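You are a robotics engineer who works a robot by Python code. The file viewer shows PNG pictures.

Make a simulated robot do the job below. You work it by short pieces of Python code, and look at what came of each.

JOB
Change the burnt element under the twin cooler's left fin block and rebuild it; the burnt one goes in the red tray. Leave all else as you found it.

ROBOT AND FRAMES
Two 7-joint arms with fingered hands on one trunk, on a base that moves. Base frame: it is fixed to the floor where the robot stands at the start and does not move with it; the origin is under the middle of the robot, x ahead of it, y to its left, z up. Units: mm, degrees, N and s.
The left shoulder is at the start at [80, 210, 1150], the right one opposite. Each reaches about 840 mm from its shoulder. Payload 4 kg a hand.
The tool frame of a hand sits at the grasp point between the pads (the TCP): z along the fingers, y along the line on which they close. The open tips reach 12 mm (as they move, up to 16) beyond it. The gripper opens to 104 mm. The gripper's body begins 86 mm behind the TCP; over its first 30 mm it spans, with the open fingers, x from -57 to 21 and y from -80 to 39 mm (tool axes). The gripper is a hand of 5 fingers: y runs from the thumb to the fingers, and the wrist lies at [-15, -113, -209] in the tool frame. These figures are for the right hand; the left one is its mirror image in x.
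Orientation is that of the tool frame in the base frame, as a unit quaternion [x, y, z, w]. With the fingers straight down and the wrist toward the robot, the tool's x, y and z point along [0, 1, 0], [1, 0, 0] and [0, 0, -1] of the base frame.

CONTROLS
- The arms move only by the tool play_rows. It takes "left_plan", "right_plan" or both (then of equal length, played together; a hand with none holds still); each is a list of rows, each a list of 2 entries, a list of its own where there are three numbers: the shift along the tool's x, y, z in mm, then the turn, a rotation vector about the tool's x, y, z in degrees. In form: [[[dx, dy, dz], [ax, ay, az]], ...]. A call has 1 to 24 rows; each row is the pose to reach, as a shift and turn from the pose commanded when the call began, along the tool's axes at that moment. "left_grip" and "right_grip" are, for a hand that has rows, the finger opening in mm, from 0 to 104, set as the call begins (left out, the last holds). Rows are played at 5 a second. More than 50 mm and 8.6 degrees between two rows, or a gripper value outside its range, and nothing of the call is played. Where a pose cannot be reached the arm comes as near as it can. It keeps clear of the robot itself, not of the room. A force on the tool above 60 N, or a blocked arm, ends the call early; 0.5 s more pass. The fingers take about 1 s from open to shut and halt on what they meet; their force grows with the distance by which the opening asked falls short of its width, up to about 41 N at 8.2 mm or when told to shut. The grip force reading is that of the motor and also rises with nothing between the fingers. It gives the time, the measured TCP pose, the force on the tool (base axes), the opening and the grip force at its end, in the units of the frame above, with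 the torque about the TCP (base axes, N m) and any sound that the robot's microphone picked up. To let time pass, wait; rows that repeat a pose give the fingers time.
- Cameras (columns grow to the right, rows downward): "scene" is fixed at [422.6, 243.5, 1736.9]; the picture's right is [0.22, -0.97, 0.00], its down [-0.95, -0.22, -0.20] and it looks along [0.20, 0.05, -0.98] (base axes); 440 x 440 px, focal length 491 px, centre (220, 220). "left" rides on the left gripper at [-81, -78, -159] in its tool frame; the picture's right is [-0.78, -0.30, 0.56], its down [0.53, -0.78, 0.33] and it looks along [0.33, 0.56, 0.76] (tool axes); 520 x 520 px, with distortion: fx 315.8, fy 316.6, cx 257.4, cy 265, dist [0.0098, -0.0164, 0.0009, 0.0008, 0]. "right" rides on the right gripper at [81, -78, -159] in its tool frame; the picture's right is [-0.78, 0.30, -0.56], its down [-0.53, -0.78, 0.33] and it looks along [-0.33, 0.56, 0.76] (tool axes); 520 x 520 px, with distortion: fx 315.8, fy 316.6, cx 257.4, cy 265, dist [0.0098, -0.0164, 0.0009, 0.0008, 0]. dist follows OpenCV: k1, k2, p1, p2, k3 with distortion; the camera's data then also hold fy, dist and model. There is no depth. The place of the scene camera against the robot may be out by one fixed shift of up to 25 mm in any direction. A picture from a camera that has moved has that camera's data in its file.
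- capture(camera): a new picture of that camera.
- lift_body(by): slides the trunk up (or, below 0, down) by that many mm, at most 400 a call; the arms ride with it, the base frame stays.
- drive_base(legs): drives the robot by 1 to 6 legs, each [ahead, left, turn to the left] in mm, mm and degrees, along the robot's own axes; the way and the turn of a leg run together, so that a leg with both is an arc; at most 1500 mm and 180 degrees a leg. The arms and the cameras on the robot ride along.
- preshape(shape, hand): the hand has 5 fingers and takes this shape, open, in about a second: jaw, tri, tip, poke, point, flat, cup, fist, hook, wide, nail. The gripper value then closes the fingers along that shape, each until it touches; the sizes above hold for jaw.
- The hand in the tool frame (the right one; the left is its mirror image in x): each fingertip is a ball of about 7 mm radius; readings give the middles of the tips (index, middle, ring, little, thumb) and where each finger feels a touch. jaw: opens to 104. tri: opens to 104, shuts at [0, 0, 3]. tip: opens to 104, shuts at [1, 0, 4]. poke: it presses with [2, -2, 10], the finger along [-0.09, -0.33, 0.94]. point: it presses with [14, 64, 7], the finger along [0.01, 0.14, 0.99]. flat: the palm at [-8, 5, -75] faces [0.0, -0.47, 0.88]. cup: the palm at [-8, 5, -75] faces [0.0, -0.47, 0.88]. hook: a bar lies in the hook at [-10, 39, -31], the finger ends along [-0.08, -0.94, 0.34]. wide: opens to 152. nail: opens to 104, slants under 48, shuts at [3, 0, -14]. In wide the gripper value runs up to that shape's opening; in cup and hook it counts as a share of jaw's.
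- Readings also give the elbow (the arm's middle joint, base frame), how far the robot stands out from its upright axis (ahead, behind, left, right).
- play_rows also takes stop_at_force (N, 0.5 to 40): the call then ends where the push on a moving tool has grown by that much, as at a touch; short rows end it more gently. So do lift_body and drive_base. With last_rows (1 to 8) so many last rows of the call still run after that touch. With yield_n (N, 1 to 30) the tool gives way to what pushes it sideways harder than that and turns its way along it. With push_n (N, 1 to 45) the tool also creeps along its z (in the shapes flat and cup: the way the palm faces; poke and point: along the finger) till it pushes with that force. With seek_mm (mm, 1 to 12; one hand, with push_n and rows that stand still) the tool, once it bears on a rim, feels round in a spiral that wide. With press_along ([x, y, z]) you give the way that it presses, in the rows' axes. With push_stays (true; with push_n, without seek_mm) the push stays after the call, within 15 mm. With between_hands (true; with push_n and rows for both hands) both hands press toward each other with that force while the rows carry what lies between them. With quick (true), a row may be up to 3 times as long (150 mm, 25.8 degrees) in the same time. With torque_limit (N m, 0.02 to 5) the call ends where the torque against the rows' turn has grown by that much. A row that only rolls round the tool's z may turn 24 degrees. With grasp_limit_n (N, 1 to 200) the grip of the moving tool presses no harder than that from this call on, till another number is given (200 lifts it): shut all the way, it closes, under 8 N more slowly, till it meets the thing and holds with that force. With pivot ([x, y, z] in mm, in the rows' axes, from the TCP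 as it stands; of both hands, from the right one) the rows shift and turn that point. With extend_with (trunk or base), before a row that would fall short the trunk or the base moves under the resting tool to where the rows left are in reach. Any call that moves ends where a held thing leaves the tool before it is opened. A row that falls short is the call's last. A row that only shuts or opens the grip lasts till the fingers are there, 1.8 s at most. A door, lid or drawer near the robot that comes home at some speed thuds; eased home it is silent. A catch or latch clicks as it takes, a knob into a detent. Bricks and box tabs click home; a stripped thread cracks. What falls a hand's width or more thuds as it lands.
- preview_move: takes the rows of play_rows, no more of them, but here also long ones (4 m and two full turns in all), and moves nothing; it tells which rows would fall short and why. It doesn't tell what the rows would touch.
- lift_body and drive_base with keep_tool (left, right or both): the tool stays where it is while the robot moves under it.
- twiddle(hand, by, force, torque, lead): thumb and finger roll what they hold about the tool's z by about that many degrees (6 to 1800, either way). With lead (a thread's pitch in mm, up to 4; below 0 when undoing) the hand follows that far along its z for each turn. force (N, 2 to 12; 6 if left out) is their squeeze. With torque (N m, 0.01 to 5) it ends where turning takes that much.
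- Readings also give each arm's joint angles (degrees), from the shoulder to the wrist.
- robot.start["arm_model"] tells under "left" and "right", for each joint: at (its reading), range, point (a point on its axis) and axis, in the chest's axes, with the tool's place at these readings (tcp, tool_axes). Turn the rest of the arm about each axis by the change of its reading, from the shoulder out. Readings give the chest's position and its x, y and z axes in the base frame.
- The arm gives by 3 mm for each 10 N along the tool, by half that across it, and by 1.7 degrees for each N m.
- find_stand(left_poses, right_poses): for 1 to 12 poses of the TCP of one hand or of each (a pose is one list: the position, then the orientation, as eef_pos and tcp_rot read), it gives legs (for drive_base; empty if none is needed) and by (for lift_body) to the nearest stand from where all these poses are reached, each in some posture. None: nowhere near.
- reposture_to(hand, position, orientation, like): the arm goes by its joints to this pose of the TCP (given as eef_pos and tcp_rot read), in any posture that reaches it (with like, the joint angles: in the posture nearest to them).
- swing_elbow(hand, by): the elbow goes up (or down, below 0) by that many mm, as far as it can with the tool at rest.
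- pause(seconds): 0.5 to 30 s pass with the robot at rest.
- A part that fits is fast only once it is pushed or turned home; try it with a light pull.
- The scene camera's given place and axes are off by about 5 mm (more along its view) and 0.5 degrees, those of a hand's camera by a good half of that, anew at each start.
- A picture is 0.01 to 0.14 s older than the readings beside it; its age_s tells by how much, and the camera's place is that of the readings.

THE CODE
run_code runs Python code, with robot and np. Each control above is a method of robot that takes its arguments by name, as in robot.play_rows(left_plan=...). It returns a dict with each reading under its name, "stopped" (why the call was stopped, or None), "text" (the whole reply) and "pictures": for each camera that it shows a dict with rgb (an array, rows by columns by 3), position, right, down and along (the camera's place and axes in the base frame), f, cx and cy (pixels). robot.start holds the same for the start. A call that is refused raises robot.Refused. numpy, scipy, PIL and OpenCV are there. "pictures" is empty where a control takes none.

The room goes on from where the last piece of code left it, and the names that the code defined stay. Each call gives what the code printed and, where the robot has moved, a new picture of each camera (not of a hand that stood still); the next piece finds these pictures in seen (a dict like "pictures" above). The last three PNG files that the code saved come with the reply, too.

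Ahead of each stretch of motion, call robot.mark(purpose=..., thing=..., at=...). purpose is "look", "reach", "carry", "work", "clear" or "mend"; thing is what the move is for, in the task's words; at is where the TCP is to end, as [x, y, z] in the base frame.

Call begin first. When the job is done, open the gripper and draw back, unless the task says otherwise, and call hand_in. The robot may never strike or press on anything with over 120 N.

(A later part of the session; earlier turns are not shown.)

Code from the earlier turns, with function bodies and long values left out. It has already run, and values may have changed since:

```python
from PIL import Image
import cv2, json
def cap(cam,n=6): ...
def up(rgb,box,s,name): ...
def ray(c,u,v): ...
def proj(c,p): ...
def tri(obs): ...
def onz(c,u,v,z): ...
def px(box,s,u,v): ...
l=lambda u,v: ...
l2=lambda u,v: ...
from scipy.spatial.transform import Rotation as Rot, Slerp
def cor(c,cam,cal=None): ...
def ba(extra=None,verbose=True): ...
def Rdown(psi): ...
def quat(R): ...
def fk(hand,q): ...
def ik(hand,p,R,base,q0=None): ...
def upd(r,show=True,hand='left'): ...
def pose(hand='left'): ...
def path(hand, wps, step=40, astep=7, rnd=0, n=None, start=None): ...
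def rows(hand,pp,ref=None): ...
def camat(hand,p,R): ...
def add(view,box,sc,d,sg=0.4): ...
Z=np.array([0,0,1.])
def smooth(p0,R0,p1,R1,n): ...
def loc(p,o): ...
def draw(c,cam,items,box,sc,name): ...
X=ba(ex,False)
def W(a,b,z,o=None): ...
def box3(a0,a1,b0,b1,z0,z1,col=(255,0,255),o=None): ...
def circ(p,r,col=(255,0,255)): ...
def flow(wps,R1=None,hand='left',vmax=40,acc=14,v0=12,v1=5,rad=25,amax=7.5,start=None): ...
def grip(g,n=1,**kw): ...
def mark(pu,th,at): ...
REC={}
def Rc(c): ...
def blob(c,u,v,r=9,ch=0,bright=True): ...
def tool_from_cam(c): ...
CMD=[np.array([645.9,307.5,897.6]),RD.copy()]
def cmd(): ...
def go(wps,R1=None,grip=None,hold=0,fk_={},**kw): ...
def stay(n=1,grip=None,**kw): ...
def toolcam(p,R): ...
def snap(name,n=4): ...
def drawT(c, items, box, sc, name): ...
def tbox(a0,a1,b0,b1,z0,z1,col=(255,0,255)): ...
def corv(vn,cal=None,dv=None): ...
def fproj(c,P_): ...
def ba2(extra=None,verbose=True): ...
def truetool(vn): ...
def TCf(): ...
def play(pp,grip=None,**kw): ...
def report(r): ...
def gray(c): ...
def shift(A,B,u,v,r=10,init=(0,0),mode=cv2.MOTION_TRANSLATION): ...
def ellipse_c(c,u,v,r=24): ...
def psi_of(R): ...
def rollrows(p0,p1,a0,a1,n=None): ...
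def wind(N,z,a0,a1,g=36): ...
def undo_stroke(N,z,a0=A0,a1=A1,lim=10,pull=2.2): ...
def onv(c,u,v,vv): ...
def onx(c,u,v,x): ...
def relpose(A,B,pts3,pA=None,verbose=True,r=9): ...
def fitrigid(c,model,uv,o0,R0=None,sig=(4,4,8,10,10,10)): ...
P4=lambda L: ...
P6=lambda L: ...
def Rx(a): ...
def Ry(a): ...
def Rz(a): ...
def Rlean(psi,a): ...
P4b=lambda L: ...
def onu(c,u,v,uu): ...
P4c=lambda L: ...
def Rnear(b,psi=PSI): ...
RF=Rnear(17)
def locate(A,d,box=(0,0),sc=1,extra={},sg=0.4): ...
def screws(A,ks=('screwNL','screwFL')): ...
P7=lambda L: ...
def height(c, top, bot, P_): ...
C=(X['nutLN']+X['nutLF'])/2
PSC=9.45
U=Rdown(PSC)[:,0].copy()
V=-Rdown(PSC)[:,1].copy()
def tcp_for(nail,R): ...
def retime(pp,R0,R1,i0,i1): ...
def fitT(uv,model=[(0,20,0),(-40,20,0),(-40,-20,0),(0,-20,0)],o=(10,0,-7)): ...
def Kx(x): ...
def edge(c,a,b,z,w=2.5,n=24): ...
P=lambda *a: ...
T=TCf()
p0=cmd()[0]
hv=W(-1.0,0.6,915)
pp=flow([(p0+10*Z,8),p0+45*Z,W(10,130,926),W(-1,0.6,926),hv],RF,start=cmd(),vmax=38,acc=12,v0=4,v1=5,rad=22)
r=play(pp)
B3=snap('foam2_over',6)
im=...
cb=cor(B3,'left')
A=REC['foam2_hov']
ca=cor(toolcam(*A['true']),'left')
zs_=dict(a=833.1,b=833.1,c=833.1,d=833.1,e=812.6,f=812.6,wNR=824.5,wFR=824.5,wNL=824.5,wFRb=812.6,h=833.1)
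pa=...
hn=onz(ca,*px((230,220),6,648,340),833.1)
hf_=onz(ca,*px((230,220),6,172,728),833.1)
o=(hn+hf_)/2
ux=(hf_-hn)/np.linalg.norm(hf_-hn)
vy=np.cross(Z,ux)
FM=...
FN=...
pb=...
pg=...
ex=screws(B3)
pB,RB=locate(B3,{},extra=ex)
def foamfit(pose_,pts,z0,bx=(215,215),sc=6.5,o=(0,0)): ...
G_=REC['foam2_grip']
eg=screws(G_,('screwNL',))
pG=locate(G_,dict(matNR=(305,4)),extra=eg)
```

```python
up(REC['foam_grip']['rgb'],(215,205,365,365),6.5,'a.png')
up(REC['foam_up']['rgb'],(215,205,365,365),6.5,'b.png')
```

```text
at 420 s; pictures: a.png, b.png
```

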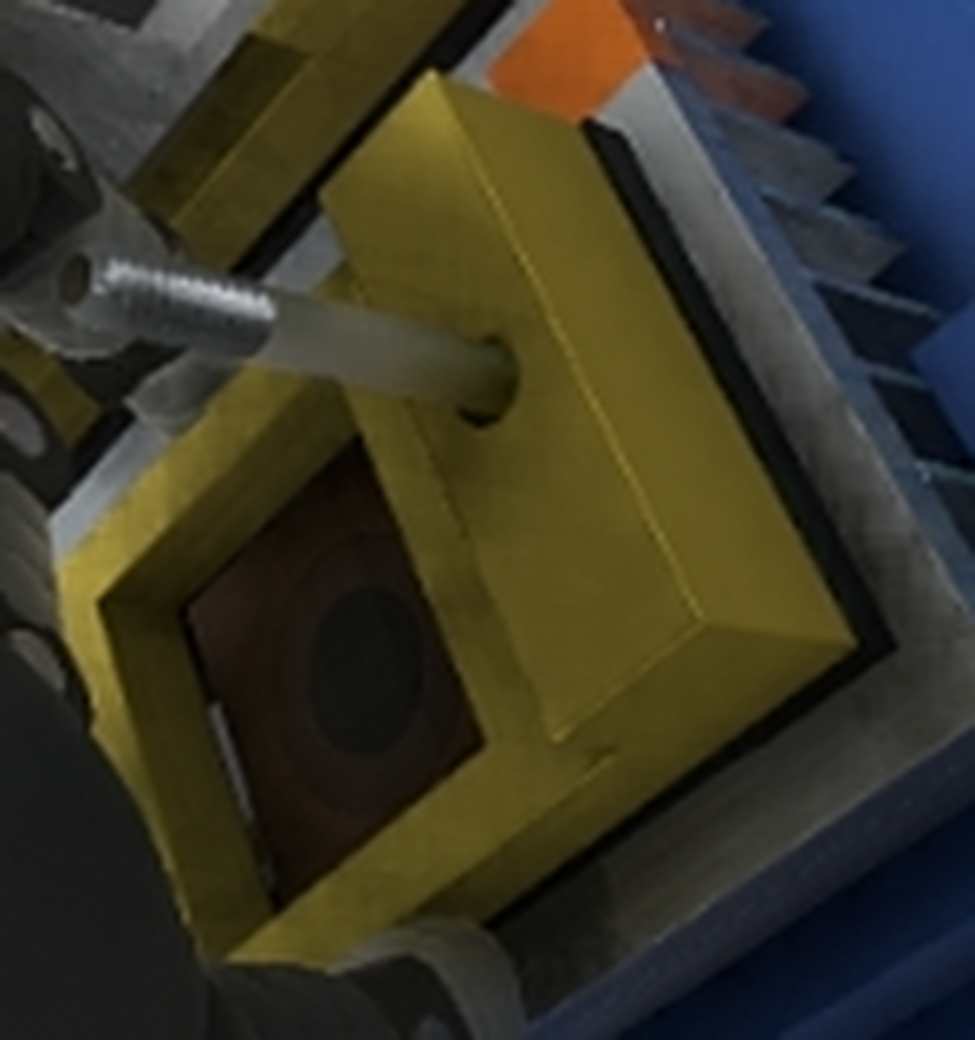

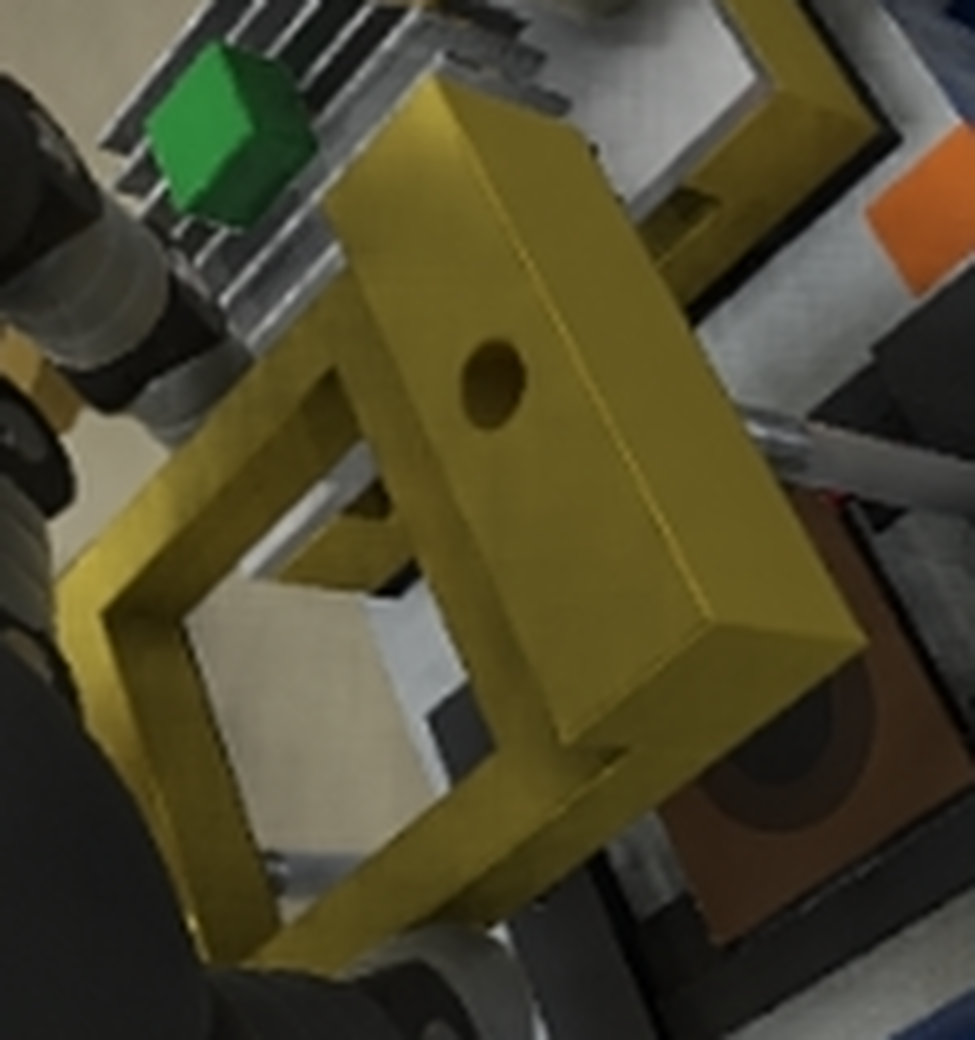

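```python
pr=dict(a=(430,68),b=(319,195),c=(553,743),d=(703,623),f=(858,643),wFR=(98,601),wNL=(483,743),wFRb=(183,610),h=(486,381))
pu=dict(a=(434,73),b=(324,200),c=(561,744),d=(712,622),e=(580,129),f=(867,643),wNR=(337,366),wFR=(104,613),wNL=(496,748),wFRb=(186,621),h=(493,384))
for nm,pts,z0 in [('foam_grip',pr,840.5),('foam_up',pu,905.5)]:
    G_=REC[nm];ex=screws(G_);cg2=cor(G_,'left')
    ex['nutRN']=blob(G_,*proj(cg2,X['nutRN']),r=6,bright=False)
    if nm=='foam_grip': ex['studN']=px((215,205),6.5,74,279);ex['orange']=px((215,205),6.5,567,51)
    pG=locate(G_,{},extra=ex)
    foamfit(pG,pts,z0,bx=(215,205))
```

```text
rms 0.66 true [-4.0e-01  9.0e+00  8.5e+02] true-cmd [ 0.6  -0.2   1.67] [-0.01 -0.06 -0.14]
[-0.34  1.1   0.23 -0.19  0.1  -0.58] 0.3 holes [-41.3   1.5 840.8] [4.070e+01 7.000e-01 8.407e+02]
[ 0.76  0.02 -0.72 -0.38 -0.57 -0.23] 0.42 holes [-4.020e+01  2.000e-01  8.394e+02] [ 4.180e+01 -1.000e-01  8.402e+02]
rms 0.10 true [-4.000e-01  8.900e+00  9.153e+02] true-cmd [0.44 0.48 1.91] [ 0.08  0.1  -0.12]
[-0.47  1.95  0.02  0.13  0.1   0.25] 0.32 holes [-41.5   1.8 905.6] [ 40.5   2.1 905.4]
[ 0.54  0.81 -0.95 -0.4  -0.35  0.62] 0.48 holes [-4.050e+01  4.000e-01  9.043e+02] [ 41.5   1.3 904.8]
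at 420 s; pictures: none, as the robot has not moved
```

```python
CMD[0]=pB.copy()
RF2=Rot.from_rotvec(Z*np.radians(1.1)).as_matrix()@cmd()[1]
g=pB+1.1*V+0.1*U
mark('carry','foam frame',np.array([*g[:2],858]))
r=play([(g-d*Z,RF2) for d in (0.5,1.5,3,5,7,9.5,12)],stop_at_force=1.8)
B4=snap('foam2_on',6)
im=np.hstack([cv2.resize(c['rgb'][200:400,210:400],None,fx=4.4,fy=4.4,interpolation=cv2.INTER_LANCZOS4) for c in [B3,B4]]);Image.fromarray(im).save('a.png')
print([shift(B3,B4,*px((215,215),6.5,*pb[k]),r=6) for k in ['d','h','wFR','c']])
```

```text
t 421.2 stop=None cmd [644.8 311.  901.4] meas-cmd [ 1.3  0.1 -0.8] rot [0.27 0.28 0.14] F [-0.7, -0.2, 0.1] T [0.0, -0.03, -0.02] gap 51.2 gf 7.1
    {'left_touch': [[-0.3, 29.1, 3.3], None, None, None, [-0.3, -26.8, 2.7]]}
[(array([ 0.46362305, -0.27124023]), 0.9959260197769056), (array([ 0.00634766, -0.1708374 ]), 0.9910076284126473), (array([ 0.22521973, -0.10479736]), 0.9944259330507653), (array([ 0.17581177, -0.69406128]), 0.9690109201717759)]
at 421 s; pictures: scene, left, a.png
```

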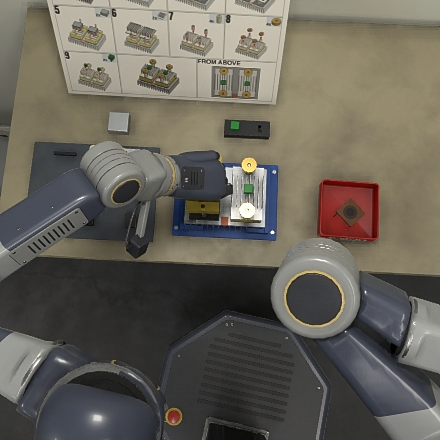

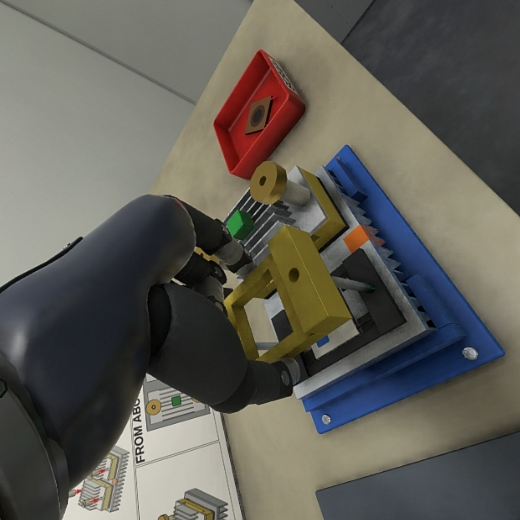

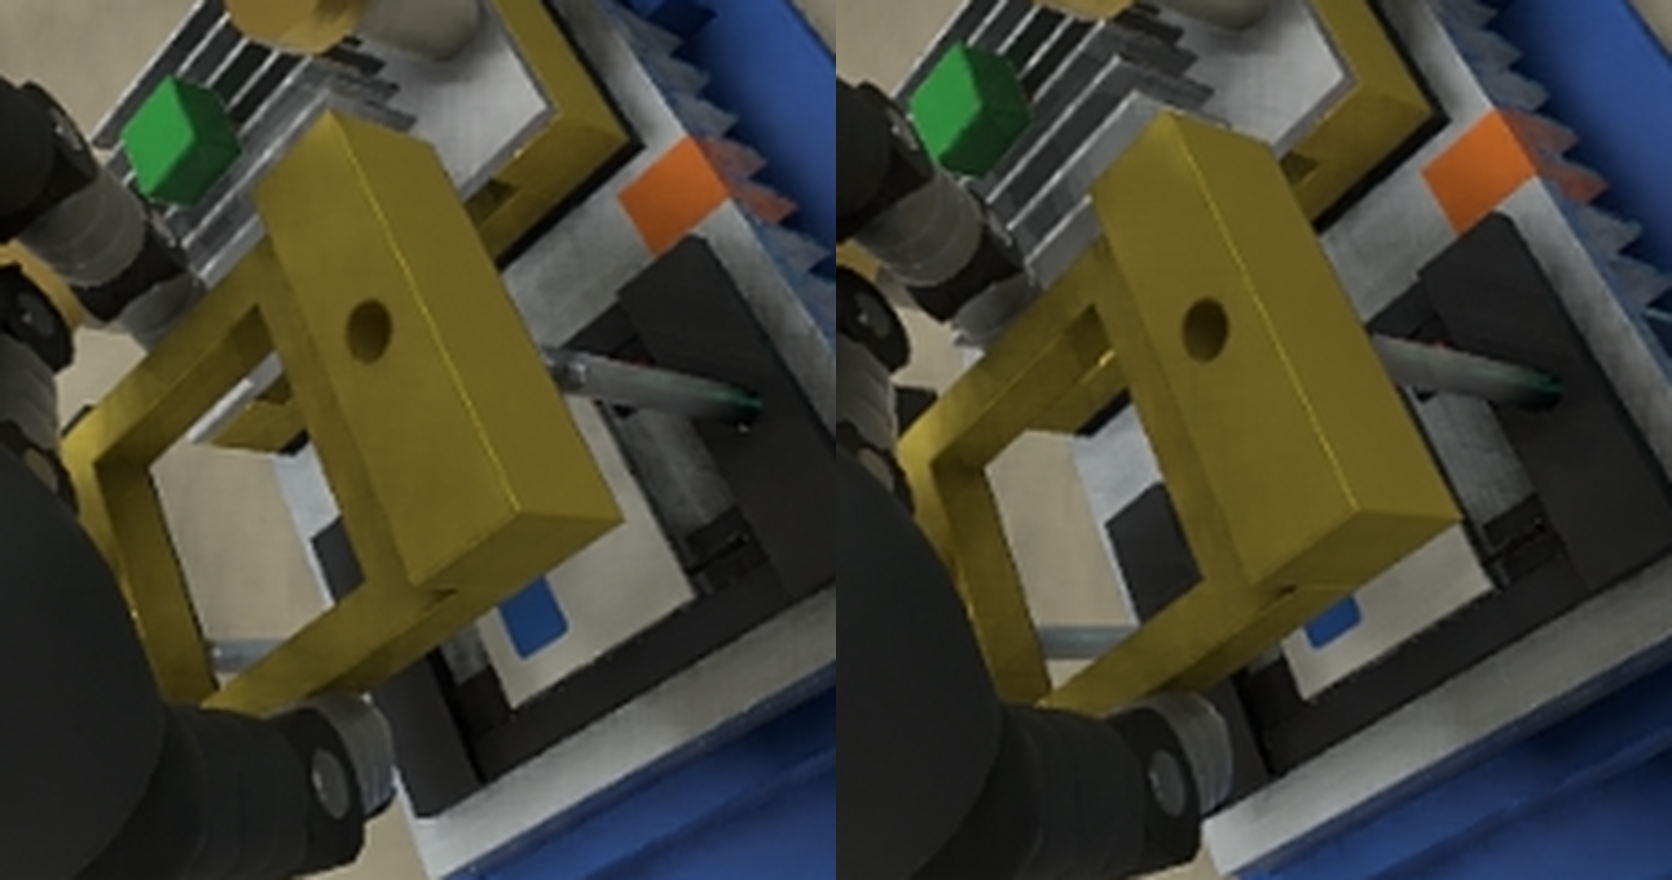

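```python
g=cmd()[0]*[1,1,0]
r=play([(g+z*Z,RF2) for z in (895,887,879)])
r=play([(g+z*Z,RF2) for z in (875,872,869,867)],stop_at_force=1.6)
print(r['left_fingertips'],r.get('left_touch'))
B5=snap('foam2_low',6)
up(B5['rgb'],(180,160,400,400),4.4,'a.png')
```

```text
t 422.3 stop=None cmd [644.8 311.  879. ] meas-cmd [ 1.8  0.7 -0.8] rot [0.27 0.28 0.14] F [1.0, 0.7, -0.2] T [-0.01, 0.02, 0.04] gap 43.9 gf 6.5
    {'left_touch': [[-1.5, 31.2, -12.6], None, None, None, [-1.4, -24.9, -5.0]]}
planned end [644.8 311.  867. ]
t 423.1 stop=stopped in row 2 (left hand): the force on the tool changed by as much as was asked; the commanded pose now lies on the row's line, as far along as the tool got cmd [644.8 311.  876.9] meas-cmd [1.3 1.3 0. ] rot [0.27 0.28 0.14] F [-0.1, 0.6, 0.5] T [-0.02, 0.01, -0.01] gap 41.4 gf 7.0
    {'left_touch': [[0.2, 31.3, -13.7], None, None, None, [0.3, -25.0, -6.0]]}
[[-0.9, 27.9, 4.1], [9.0, -2.4, -57.6], [24.2, -4.9, -65.8], [36.8, -6.0, -70.6], [-1.3, -27.0, 3.1]] [[0.2, 31.3, -13.7], None, None, None, [0.3, -25.0, -6.0]]
at 423 s; pictures: scene, left, a.png
```

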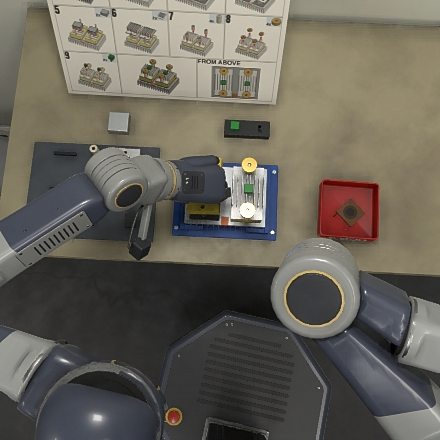

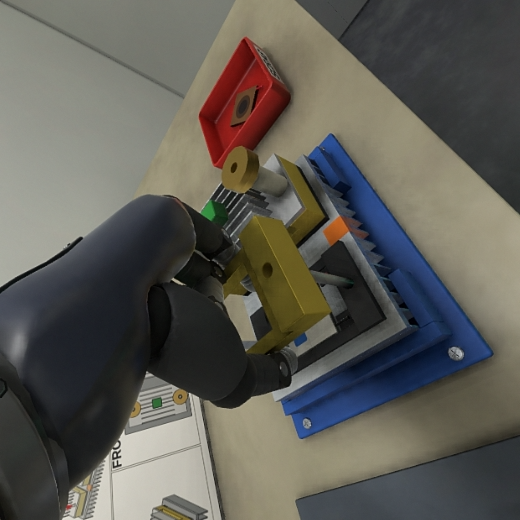

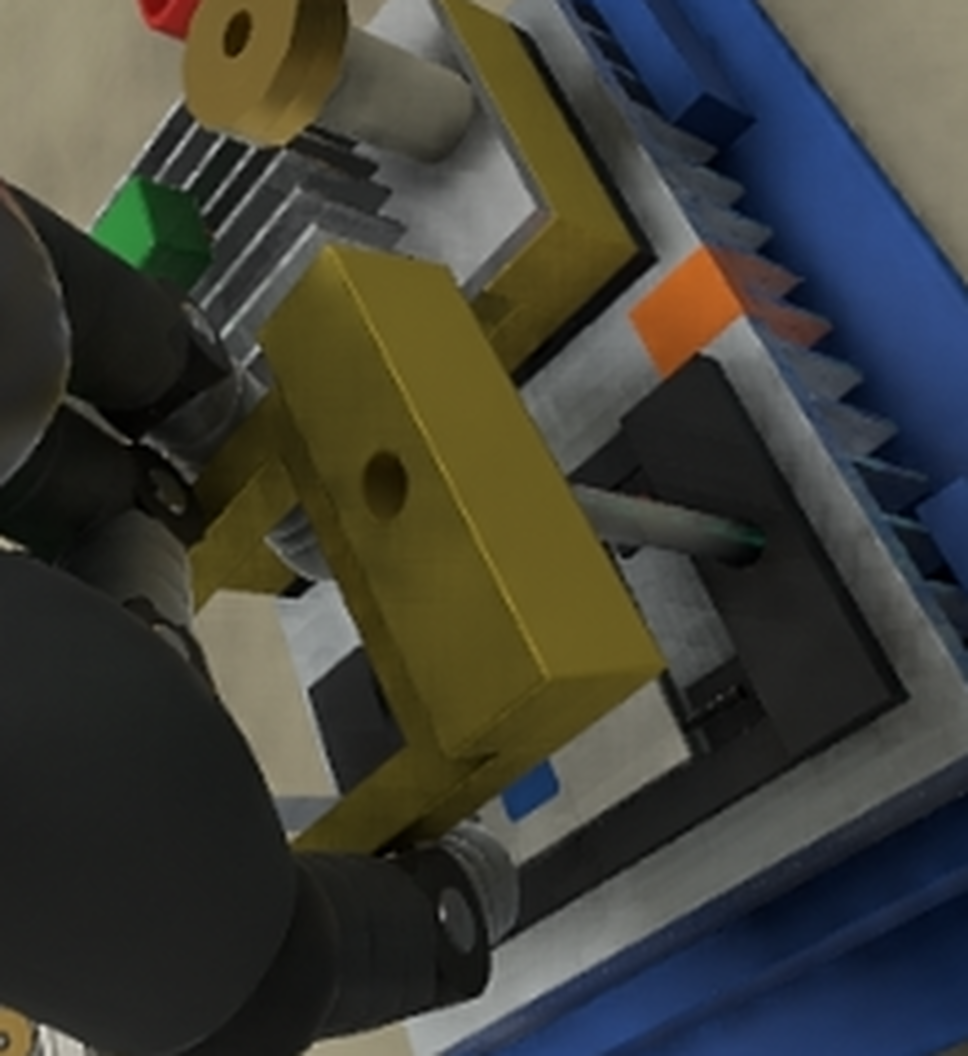

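```python
ex=screws(B5);ex['nutRN']=blob(B5,233.5,167,r=5,bright=False);ex['orange']=px((180,160),4.4,688,311)
p5,R5=locate(B5,{},extra=ex)
c=cor(toolcam(p5,R5),'left')
pts=dict(a=(330,244),b=(259,332),c=(443,755),d=(552,679),e=(450,265),f=(666,668),h=(385,485),wNL=(406,744))
x,e=fitrigid(c,[FM[k] for k in pts],[px((180,160),4.4,*pts[k]) for k in pts],W(0,1,886),sig=(3,3,10,15,15,4))
Rr=np.array([U,V,Z]).T@Rot.from_rotvec(np.radians(x[3:])).as_matrix();oo=W(x[0],1+x[1],886+x[2])
print(x,e,'holes',[loc(oo+Rr@a,C) for a in ([-41,0,0],[-41,0,20.5],[41,0,0],[41,0,20.5])])
print([loc(p5+R5@t,C) for t in np.array(r['left_fingertips'])],[loc(p5+R5@np.array(t),C) for t in r['left_touch'] if t])
S=cap('scene',6);up(S['rgb'],(160,140,290,250),7,'a.png')
```

```text
rms 0.45 true [  0.9   2.3 877.5] true-cmd [1.88 0.24 0.63] [0.3  0.14 0.12]
[ 0.68 -2.42 -0.87 -5.83  2.32 -0.5 ] 0.58 holes [array([-40.3,  -1. , 886.8]), array([-39.4,   1.1, 907.1]), array([ 41.6,  -1.9, 883.5]), array([4.250e+01, 2.000e-01, 9.039e+02])]
[array([  1.8, -25.6, 873.2]), array([ -7.3,   4.2, 935.3]), array([  4.9,   6.9, 947.6]), array([ 15.5,   8.1, 955.8]), array([1.000e-01, 2.930e+01, 8.743e+02])] [array([ -2.3, -29.1, 890.5]), array([ -1. ,  27.2, 883.5])]
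at 423 s; pictures: a.png
```

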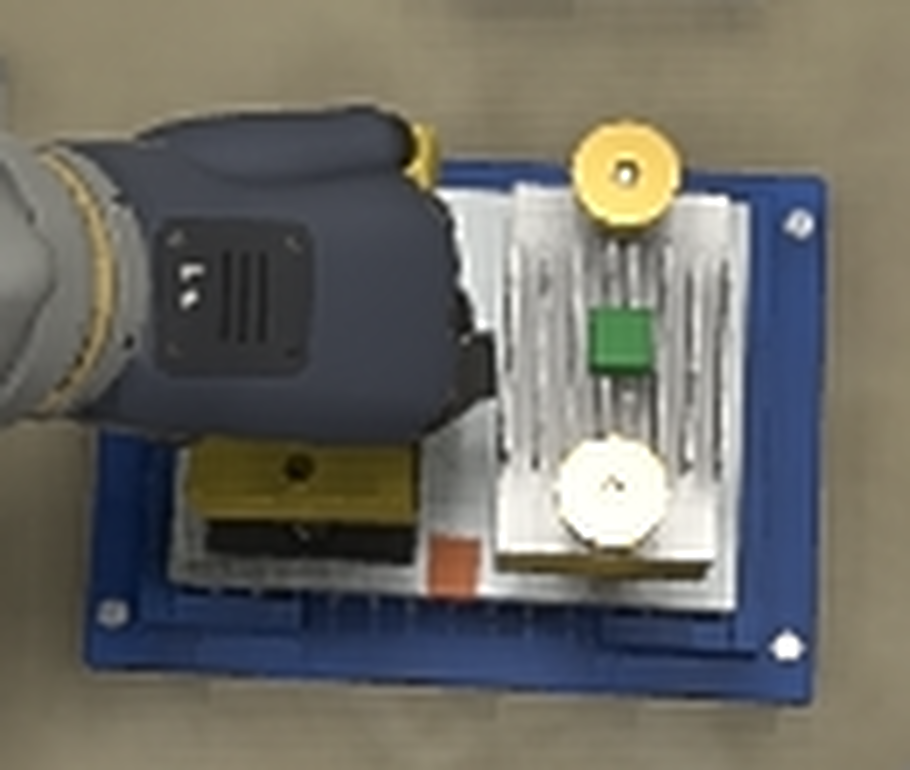

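```python
CMD[0]=p5.copy()
mark('mend','foam frame',W(0,2,868))
r=play([(W(0.6,2.0,877),RF2)]*2+[(W(0.3,1.8,z),RF2) for z in (874,871,868.5)],grip=47.5,stop_at_force=2)
print(r['left_fingertips'],r.get('left_touch'))
B6=snap('foam2_low2',6)
up(B6['rgb'],(180,160,400,400),4.4,'a.png')
```

```text
t 425.0 stop=None cmd [646.2 310.6 868.5] meas-cmd [-1.5  0.4 -1. ] rot [0.16 0.15 0.12] F [-0.1, -0.6, -0.1] T [0.01, -0.01, -0.02] gap 47.1 gf 0.1
[[0.0, 31.3, 3.7], [8.9, -3.1, -50.3], [24.9, -5.8, -61.7], [37.0, -7.0, -67.5], [-0.7, -31.2, 2.8]] None
at 425 s; pictures: scene, left, a.png
```

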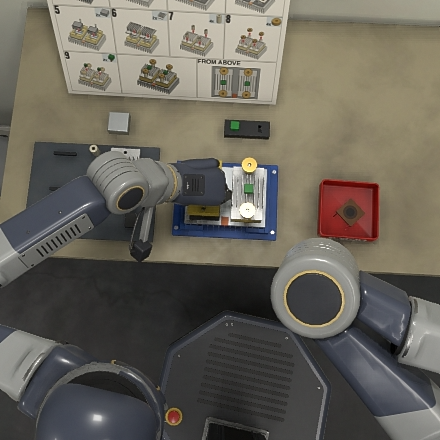

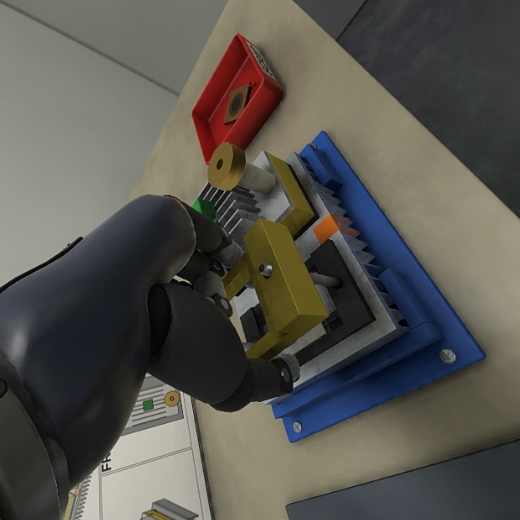

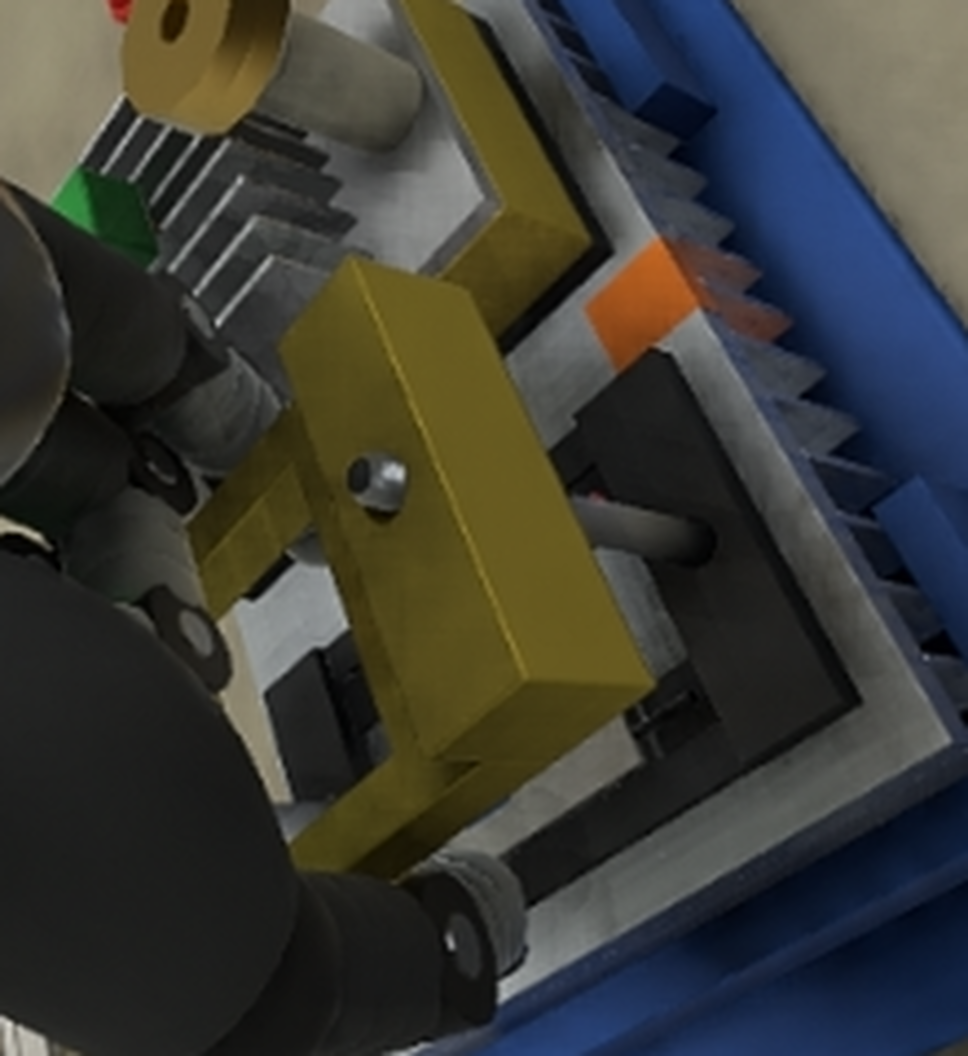

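```python
mark('carry','foam frame',W(0.3,1.5,867.5))
r=play([(W(0.3,1.5,867.5),RF2)]*2,grip=52)
r=play([(W(0.3,1.5,867.5),RF2)]*3,grip=58)
print(r['left_fingertips'],r.get('left_touch'))
B7=snap('foam2_rel',6)
up(B7['rgb'],(180,160,420,420),4,'a.png')
```

```text
t 425.7 stop=None cmd [646.2 310.3 867.5] meas-cmd [-1.2  0.4  0.2] rot [0.16 0.15 0.12] F [0.0, 0.0, -0.5] T [0.04, 0.01, 0.01] gap 51.0 gf 0.1
t 426.7 stop=None cmd [646.2 310.3 867.5] meas-cmd [-1.2  0.5  0.2] rot [0.16 0.15 0.12] F [0.11, -0.11, -0.04] T [-0.03, 0.03, -0.03] gap 57.4 gf 0.0
[[0.3, 36.3, 4.4], [9.1, -4.1, -47.3], [24.8, -7.1, -54.9], [37.1, -7.6, -62.4], [-0.4, -36.7, 2.6]] None
at 427 s; pictures: scene, left, a.png
```

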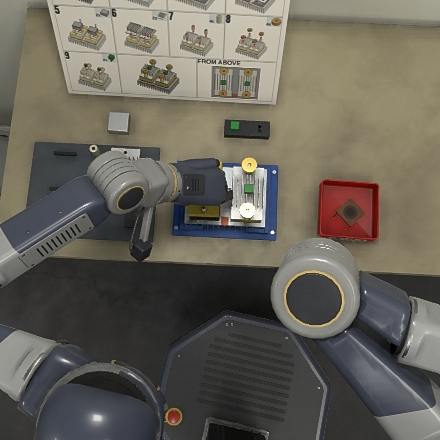

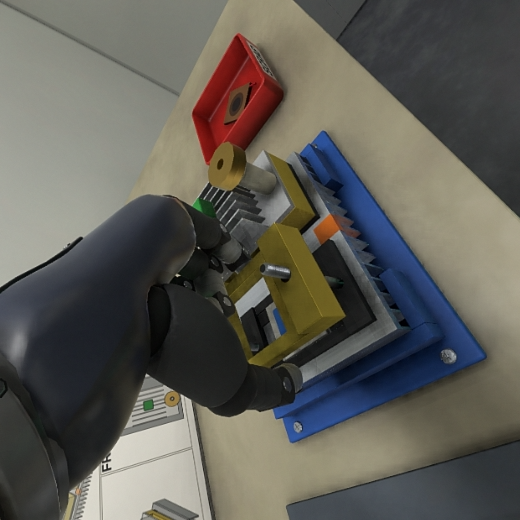

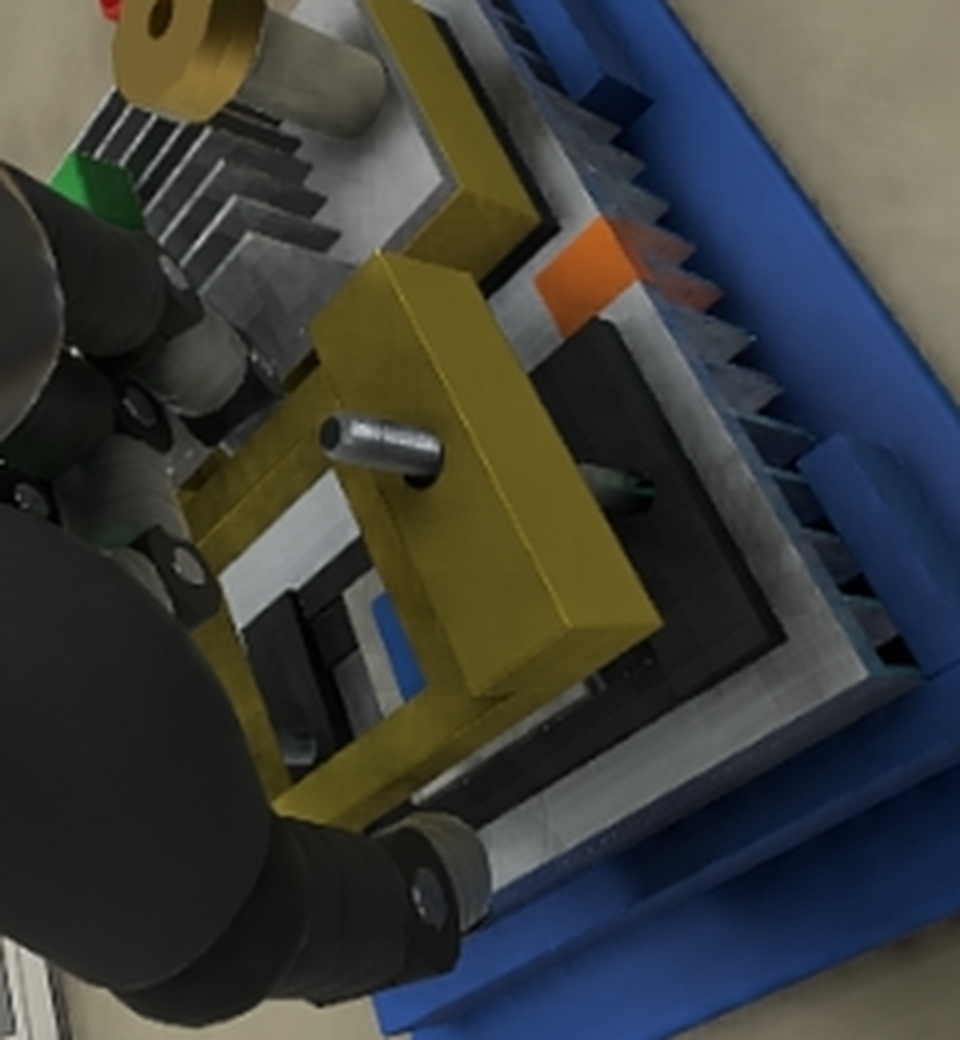

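```python
r=play([(W(0.3,1.2,868),RF2)]*3,grip=62)
print(r['left_fingertips'],r.get('left_touch'))
B8=snap('foam2_rel2',6)
up(B8['rgb'],(180,160,420,420),4,'a.png')
```

```text
t 427.7 stop=None cmd [646.3 310.  868. ] meas-cmd [-2.1  1.  -0.3] rot [0.16 0.15 0.12] F [-0.4, 2.24, -0.02] T [-0.03, -0.01, -0.01] gap 59.3 gf 0.0
[[0.3, 36.3, 4.4], [9.1, -4.1, -47.3], [24.8, -7.1, -54.9], [37.1, -7.6, -62.4], [-0.2, -39.3, 2.9]] None
at 428 s; pictures: scene, a.png
```

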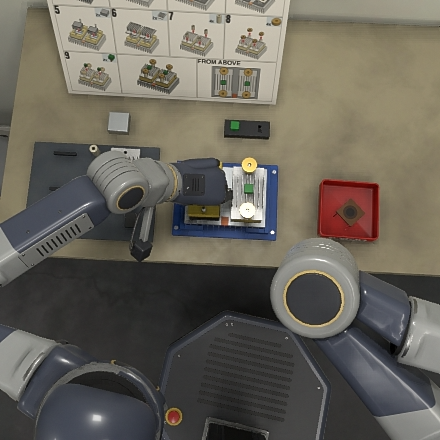

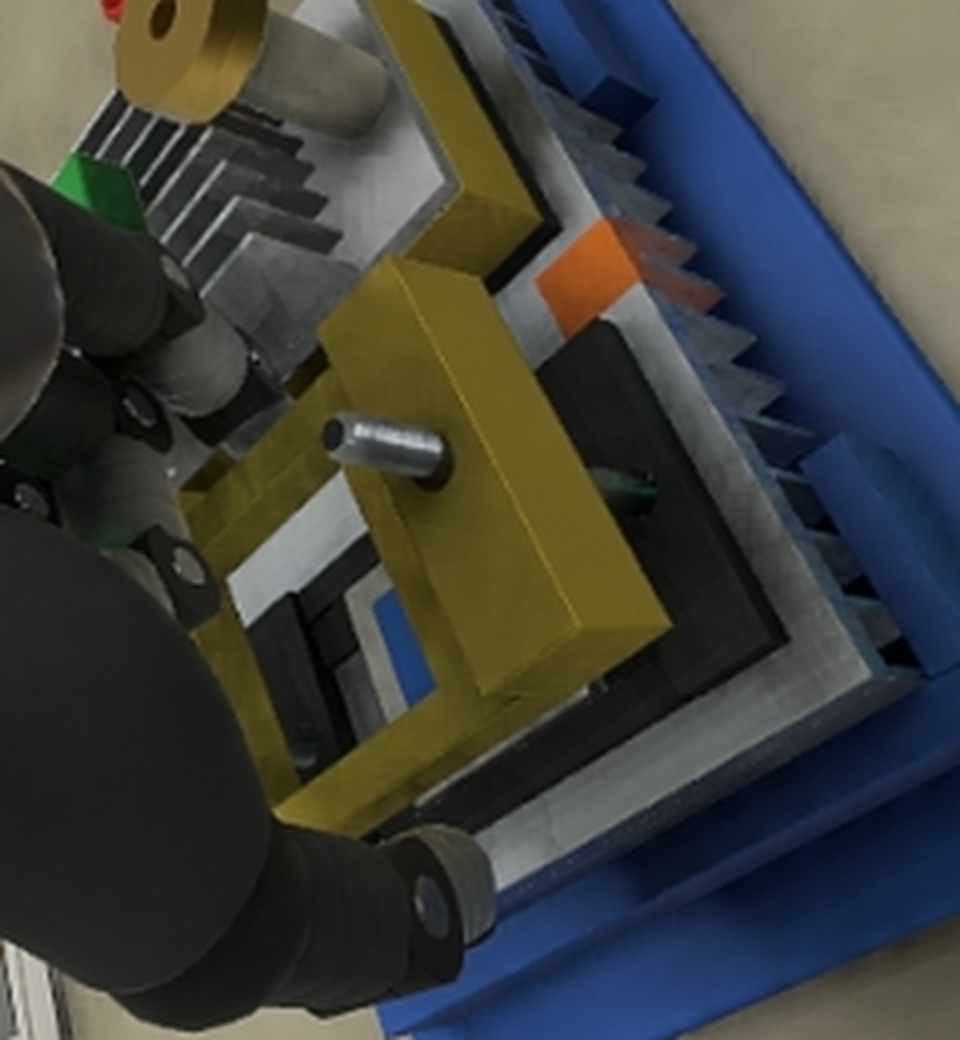

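```python
piv=W(0,-49,886);p0,R0=cmd()
def leanabout(p0,R0,piv,a):
    Q=Rot.from_rotvec(-U*np.radians(a)).as_matrix();return piv+Q@(p0-piv),Q@R0
pp=[]
for a_,s_ in ((2,0.4),(4,0.7),(5.5,0.8),(5.5,0.8)):
    P_,R_=leanabout(p0,R0,piv,a_);pp.append((P_+s_*V+0.3*a_*Z,R_))
print(loc(pp[-1][0],C),pp[-1][1][:,2]@V)
mark('mend','foam frame',pp[-1][0])
r=play(pp)
print(r['left_fingertips'],r.get('left_touch'))
B9=snap('foam2_rel3',6)
up(B9['rgb'],(180,160,420,420),4,'a.png')
```

```text
[3.000e-01 0.000e+00 8.649e+02] -0.08708651621903213
t 428.6 stop=None cmd [646.4 308.9 864.9] meas-cmd [ 0.1 -1.3  2.1] rot [ 0.2  -0.02  0.25] F [-1.4, 1.9, 1.4] T [-0.15, -0.03, -0.05] gap 60.1 gf 0.1
[[0.2, 37.0, 3.7], [9.1, -4.1, -47.3], [24.8, -7.1, -54.9], [37.1, -7.6, -62.4], [-0.2, -39.3, 2.9]] None
at 429 s; pictures: scene, left, a.png
```

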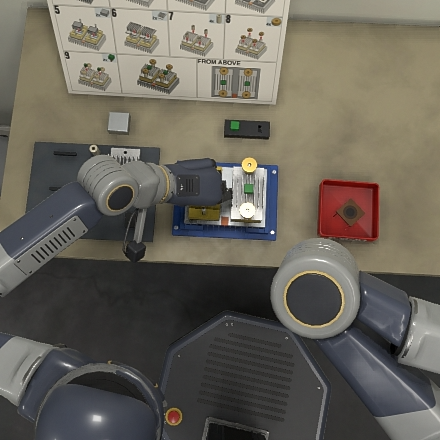

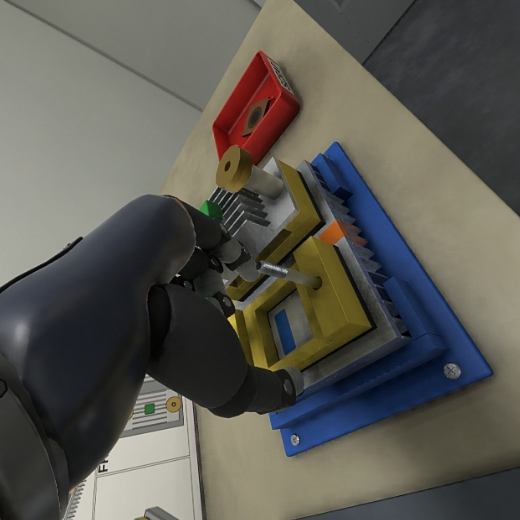

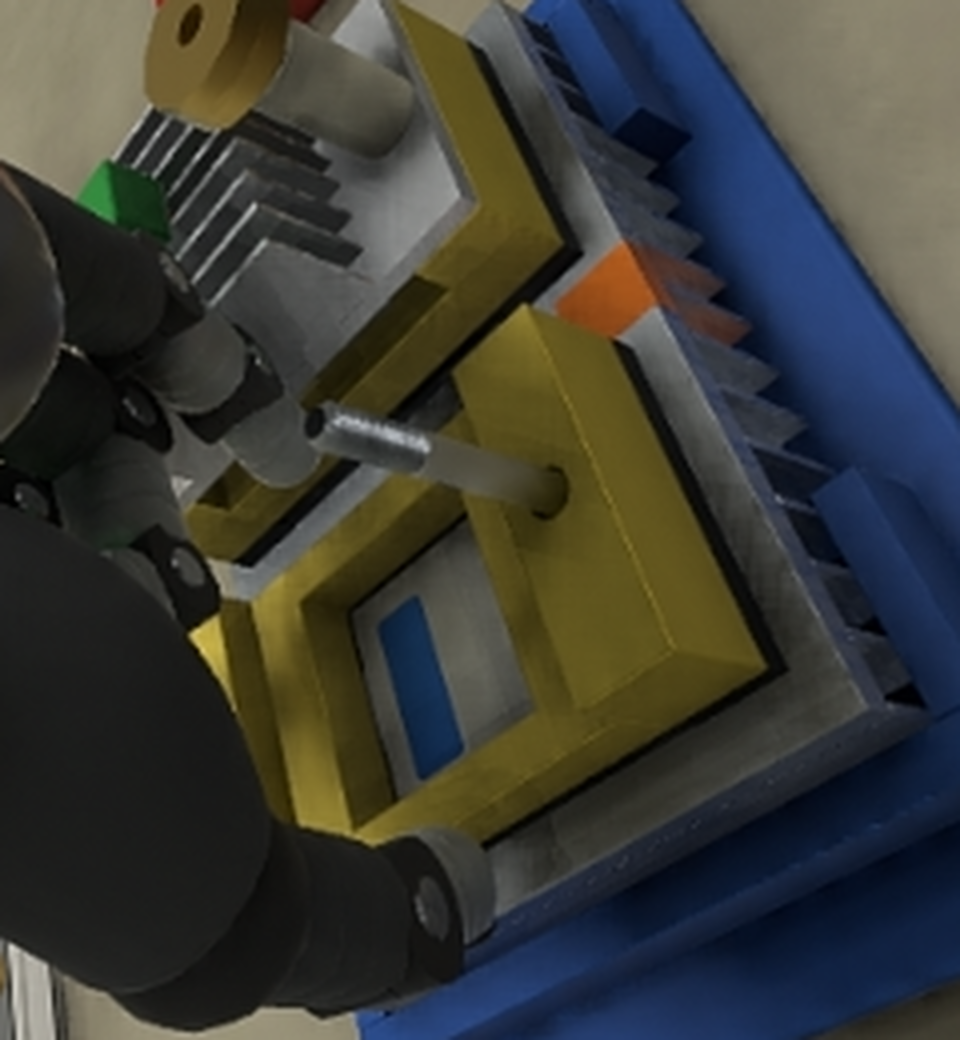

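```python
ex=screws(B9);ex['nutRN']=blob(B9,227,166,r=5,bright=False);ex['studN']=px((180,160),4,315,423)
p9,R9=locate(B9,{},extra=ex)
pts=dict(a=(527,303),b=(452,372),d=(678,648),e=(614,339),f=(769,667),wFR=(302,601),wFRb=(350,609),wNL=(537,710),h=(549,492))
foamfit((p9,R9),pts,840.5,bx=(180,160),sc=4)
for k in ['sp_hov','sp_dn']:
    pass
S0=REC['sp_hov'];up(S0['rgb'],(180,130,250,200),12,'a.png')
S1=REC['sp_dn'];up(S1['rgb'],(155,110,225,180),12,'b.png')
```

```text
rms 0.35 true [-0.000e+00 -3.000e-01  8.664e+02] true-cmd [-0.29 -0.35  1.43] [ 0.27 -0.25  0.16]
[ 0.33 -0.1  -0.42 -0.09 -0.1  -0.68] 0.38 holes [-4.07e+01  4.00e-01  8.40e+02] [ 4.130e+01 -6.000e-01  8.402e+02]
[ 1.36 -1.3  -1.41 -0.64 -0.57 -0.35] 0.42 holes [-39.6  -1.1 838.7] [ 42.4  -1.5 839.5]
at 429 s; pictures: a.png, b.png
```

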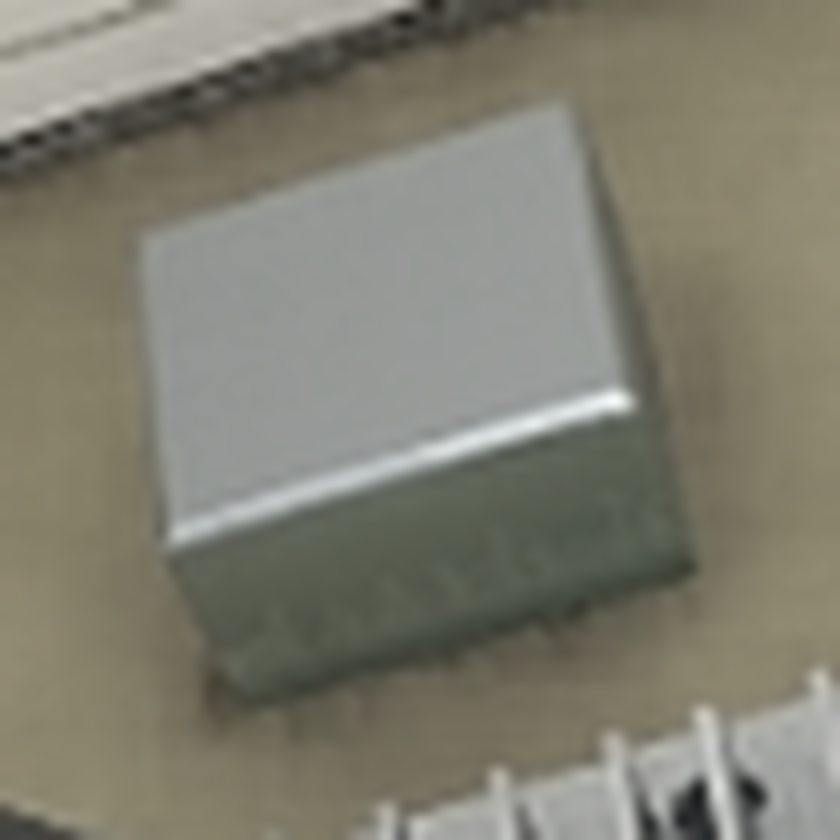

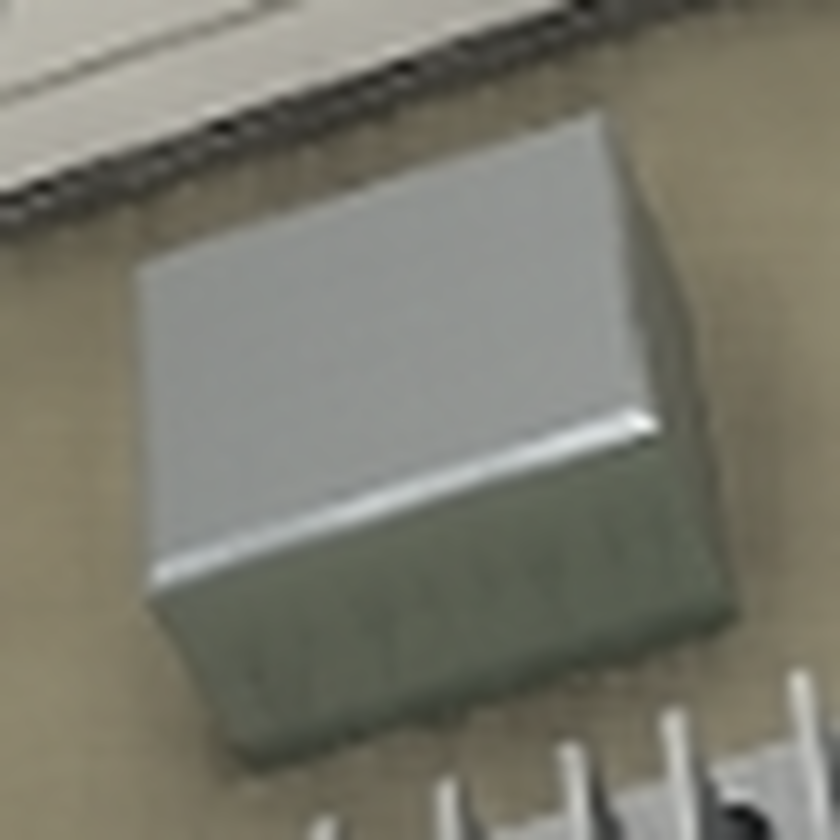

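```python
c_=cor(toolcam(*S0['true']),'left')
K=np.array([loc(onz(c_,*px((180,130),12,*a),821.0),C) for a in [(138,236),(570,95),(637,405),(164,549)]]);print(K,K.mean(0))
yw=np.degrees(np.arctan2(*((K[0]-K[3]+K[1]-K[2])[[1,0]])));yw2=np.degrees(np.arctan2(*((K[1]-K[0]+K[2]-K[3])[[0,1]]*[1,-1])));print(yw,yw2)
S=cap('scene',6);cs=cor(S,'scene');up(S['rgb'],(95,100,145,150),16,'a.png')
```

```text
[[162.2 200.3 821. ]
 [162.2 161.7 821. ]
 [122.  161.6 821. ]
 [122.8 200.9 821. ]] [142.3   181.125 821.   ]
-0.3598933792425206 -0.5883827001047286
at 429 s; pictures: a.png
```

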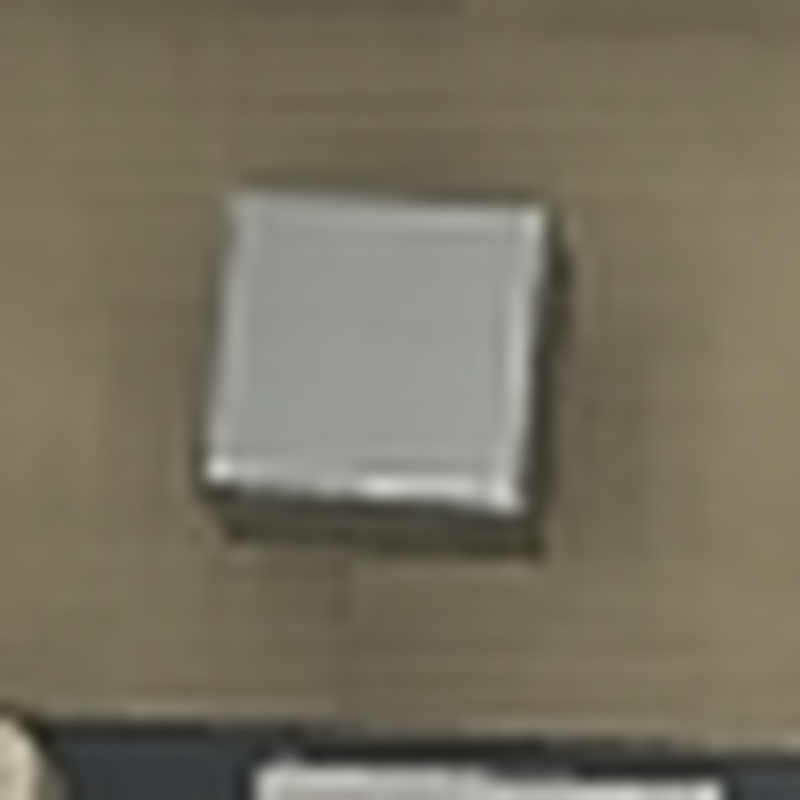

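```python
print([loc(onz(cs,*a,801.5),C) for a in [(72,95),(277,105)]])
S0c=cor(toolcam(*S0['true']),'left')
print(tri([(cs,72,95),(S0c,122.5,161)]), loc(tri([(cs,72,95),(S0c,122.5,161)])[0],C))
# the figure 9 on the sheet
print(loc(tri([(cs,76,62),(S0c,94.5,75.5)])[0],C))
CMD[0],CMD[1]=p9.copy(),cmd()[1]
RSP=Rdown(PSC-0.5)
TP=W(142.3,182.0,820.8);hp=TP+32*Z
p0,R0=cmd()
pp=flow([p0+5*V+6*Z,W(0,12,912),W(70,120,915),W(140,180,885),hp],RSP,start=cmd(),vmax=36,acc=12,v0=6,v1=6,rad=22)
pp=retime(pp,R0,RSP,3,len(pp)-3)
print([loc(a[0],C).tolist() for a in pp])
```

```text
[array([203.3, 284.9, 801.5]), array([ 203.2, -132.7,  801.5])]
(array([796.4, 622.2, 808.2]), [1.9, 1.9]) [199.7 284.5 808.2]
[229.8 262.7 885.1]
[[-0.0, 4.6, 876.3], [0.5, 10.1, 897.5], [11.5, 29.4, 910.6], [25.8, 51.8, 913.1], [43.4, 79.0, 913.9], [60.1, 104.6, 914.5], [77.2, 124.5, 910.8], [95.9, 142.2, 903.8], [116.8, 160.1, 894.9], [135.5, 176.2, 883.7], [141.5, 181.3, 863.9], [142.3, 182.0, 852.8]]
at 429 s; pictures: none, as the robot has not moved
```

```python
mark('reach','spacer block',TP)
r=play(pp,grip=56)
A=snap('spc_hov',6);up(A['rgb'],(0,0,520,520),2,'a.png');up(A['rgb'],(220,250,360,390),7,'b.png')
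print(r['left_fingertips'])
```

```text
t 431.5 stop=None cmd [756.6 511.7 852.8] meas-cmd [-1.3  0.6 -0.1] rot [ 0.12 -0.11  0.45] F [-0.1, -0.3, 0.1] T [0.0, 0.03, 0.01] gap 55.0 gf 0.1
[[-0.7, 35.3, 4.0], [9.1, -4.1, -47.3], [24.8, -7.1, -54.9], [36.1, -7.1, -62.0], [0.5, -36.2, 2.9]]
at 431 s; pictures: scene, left, a.png, b.png
```

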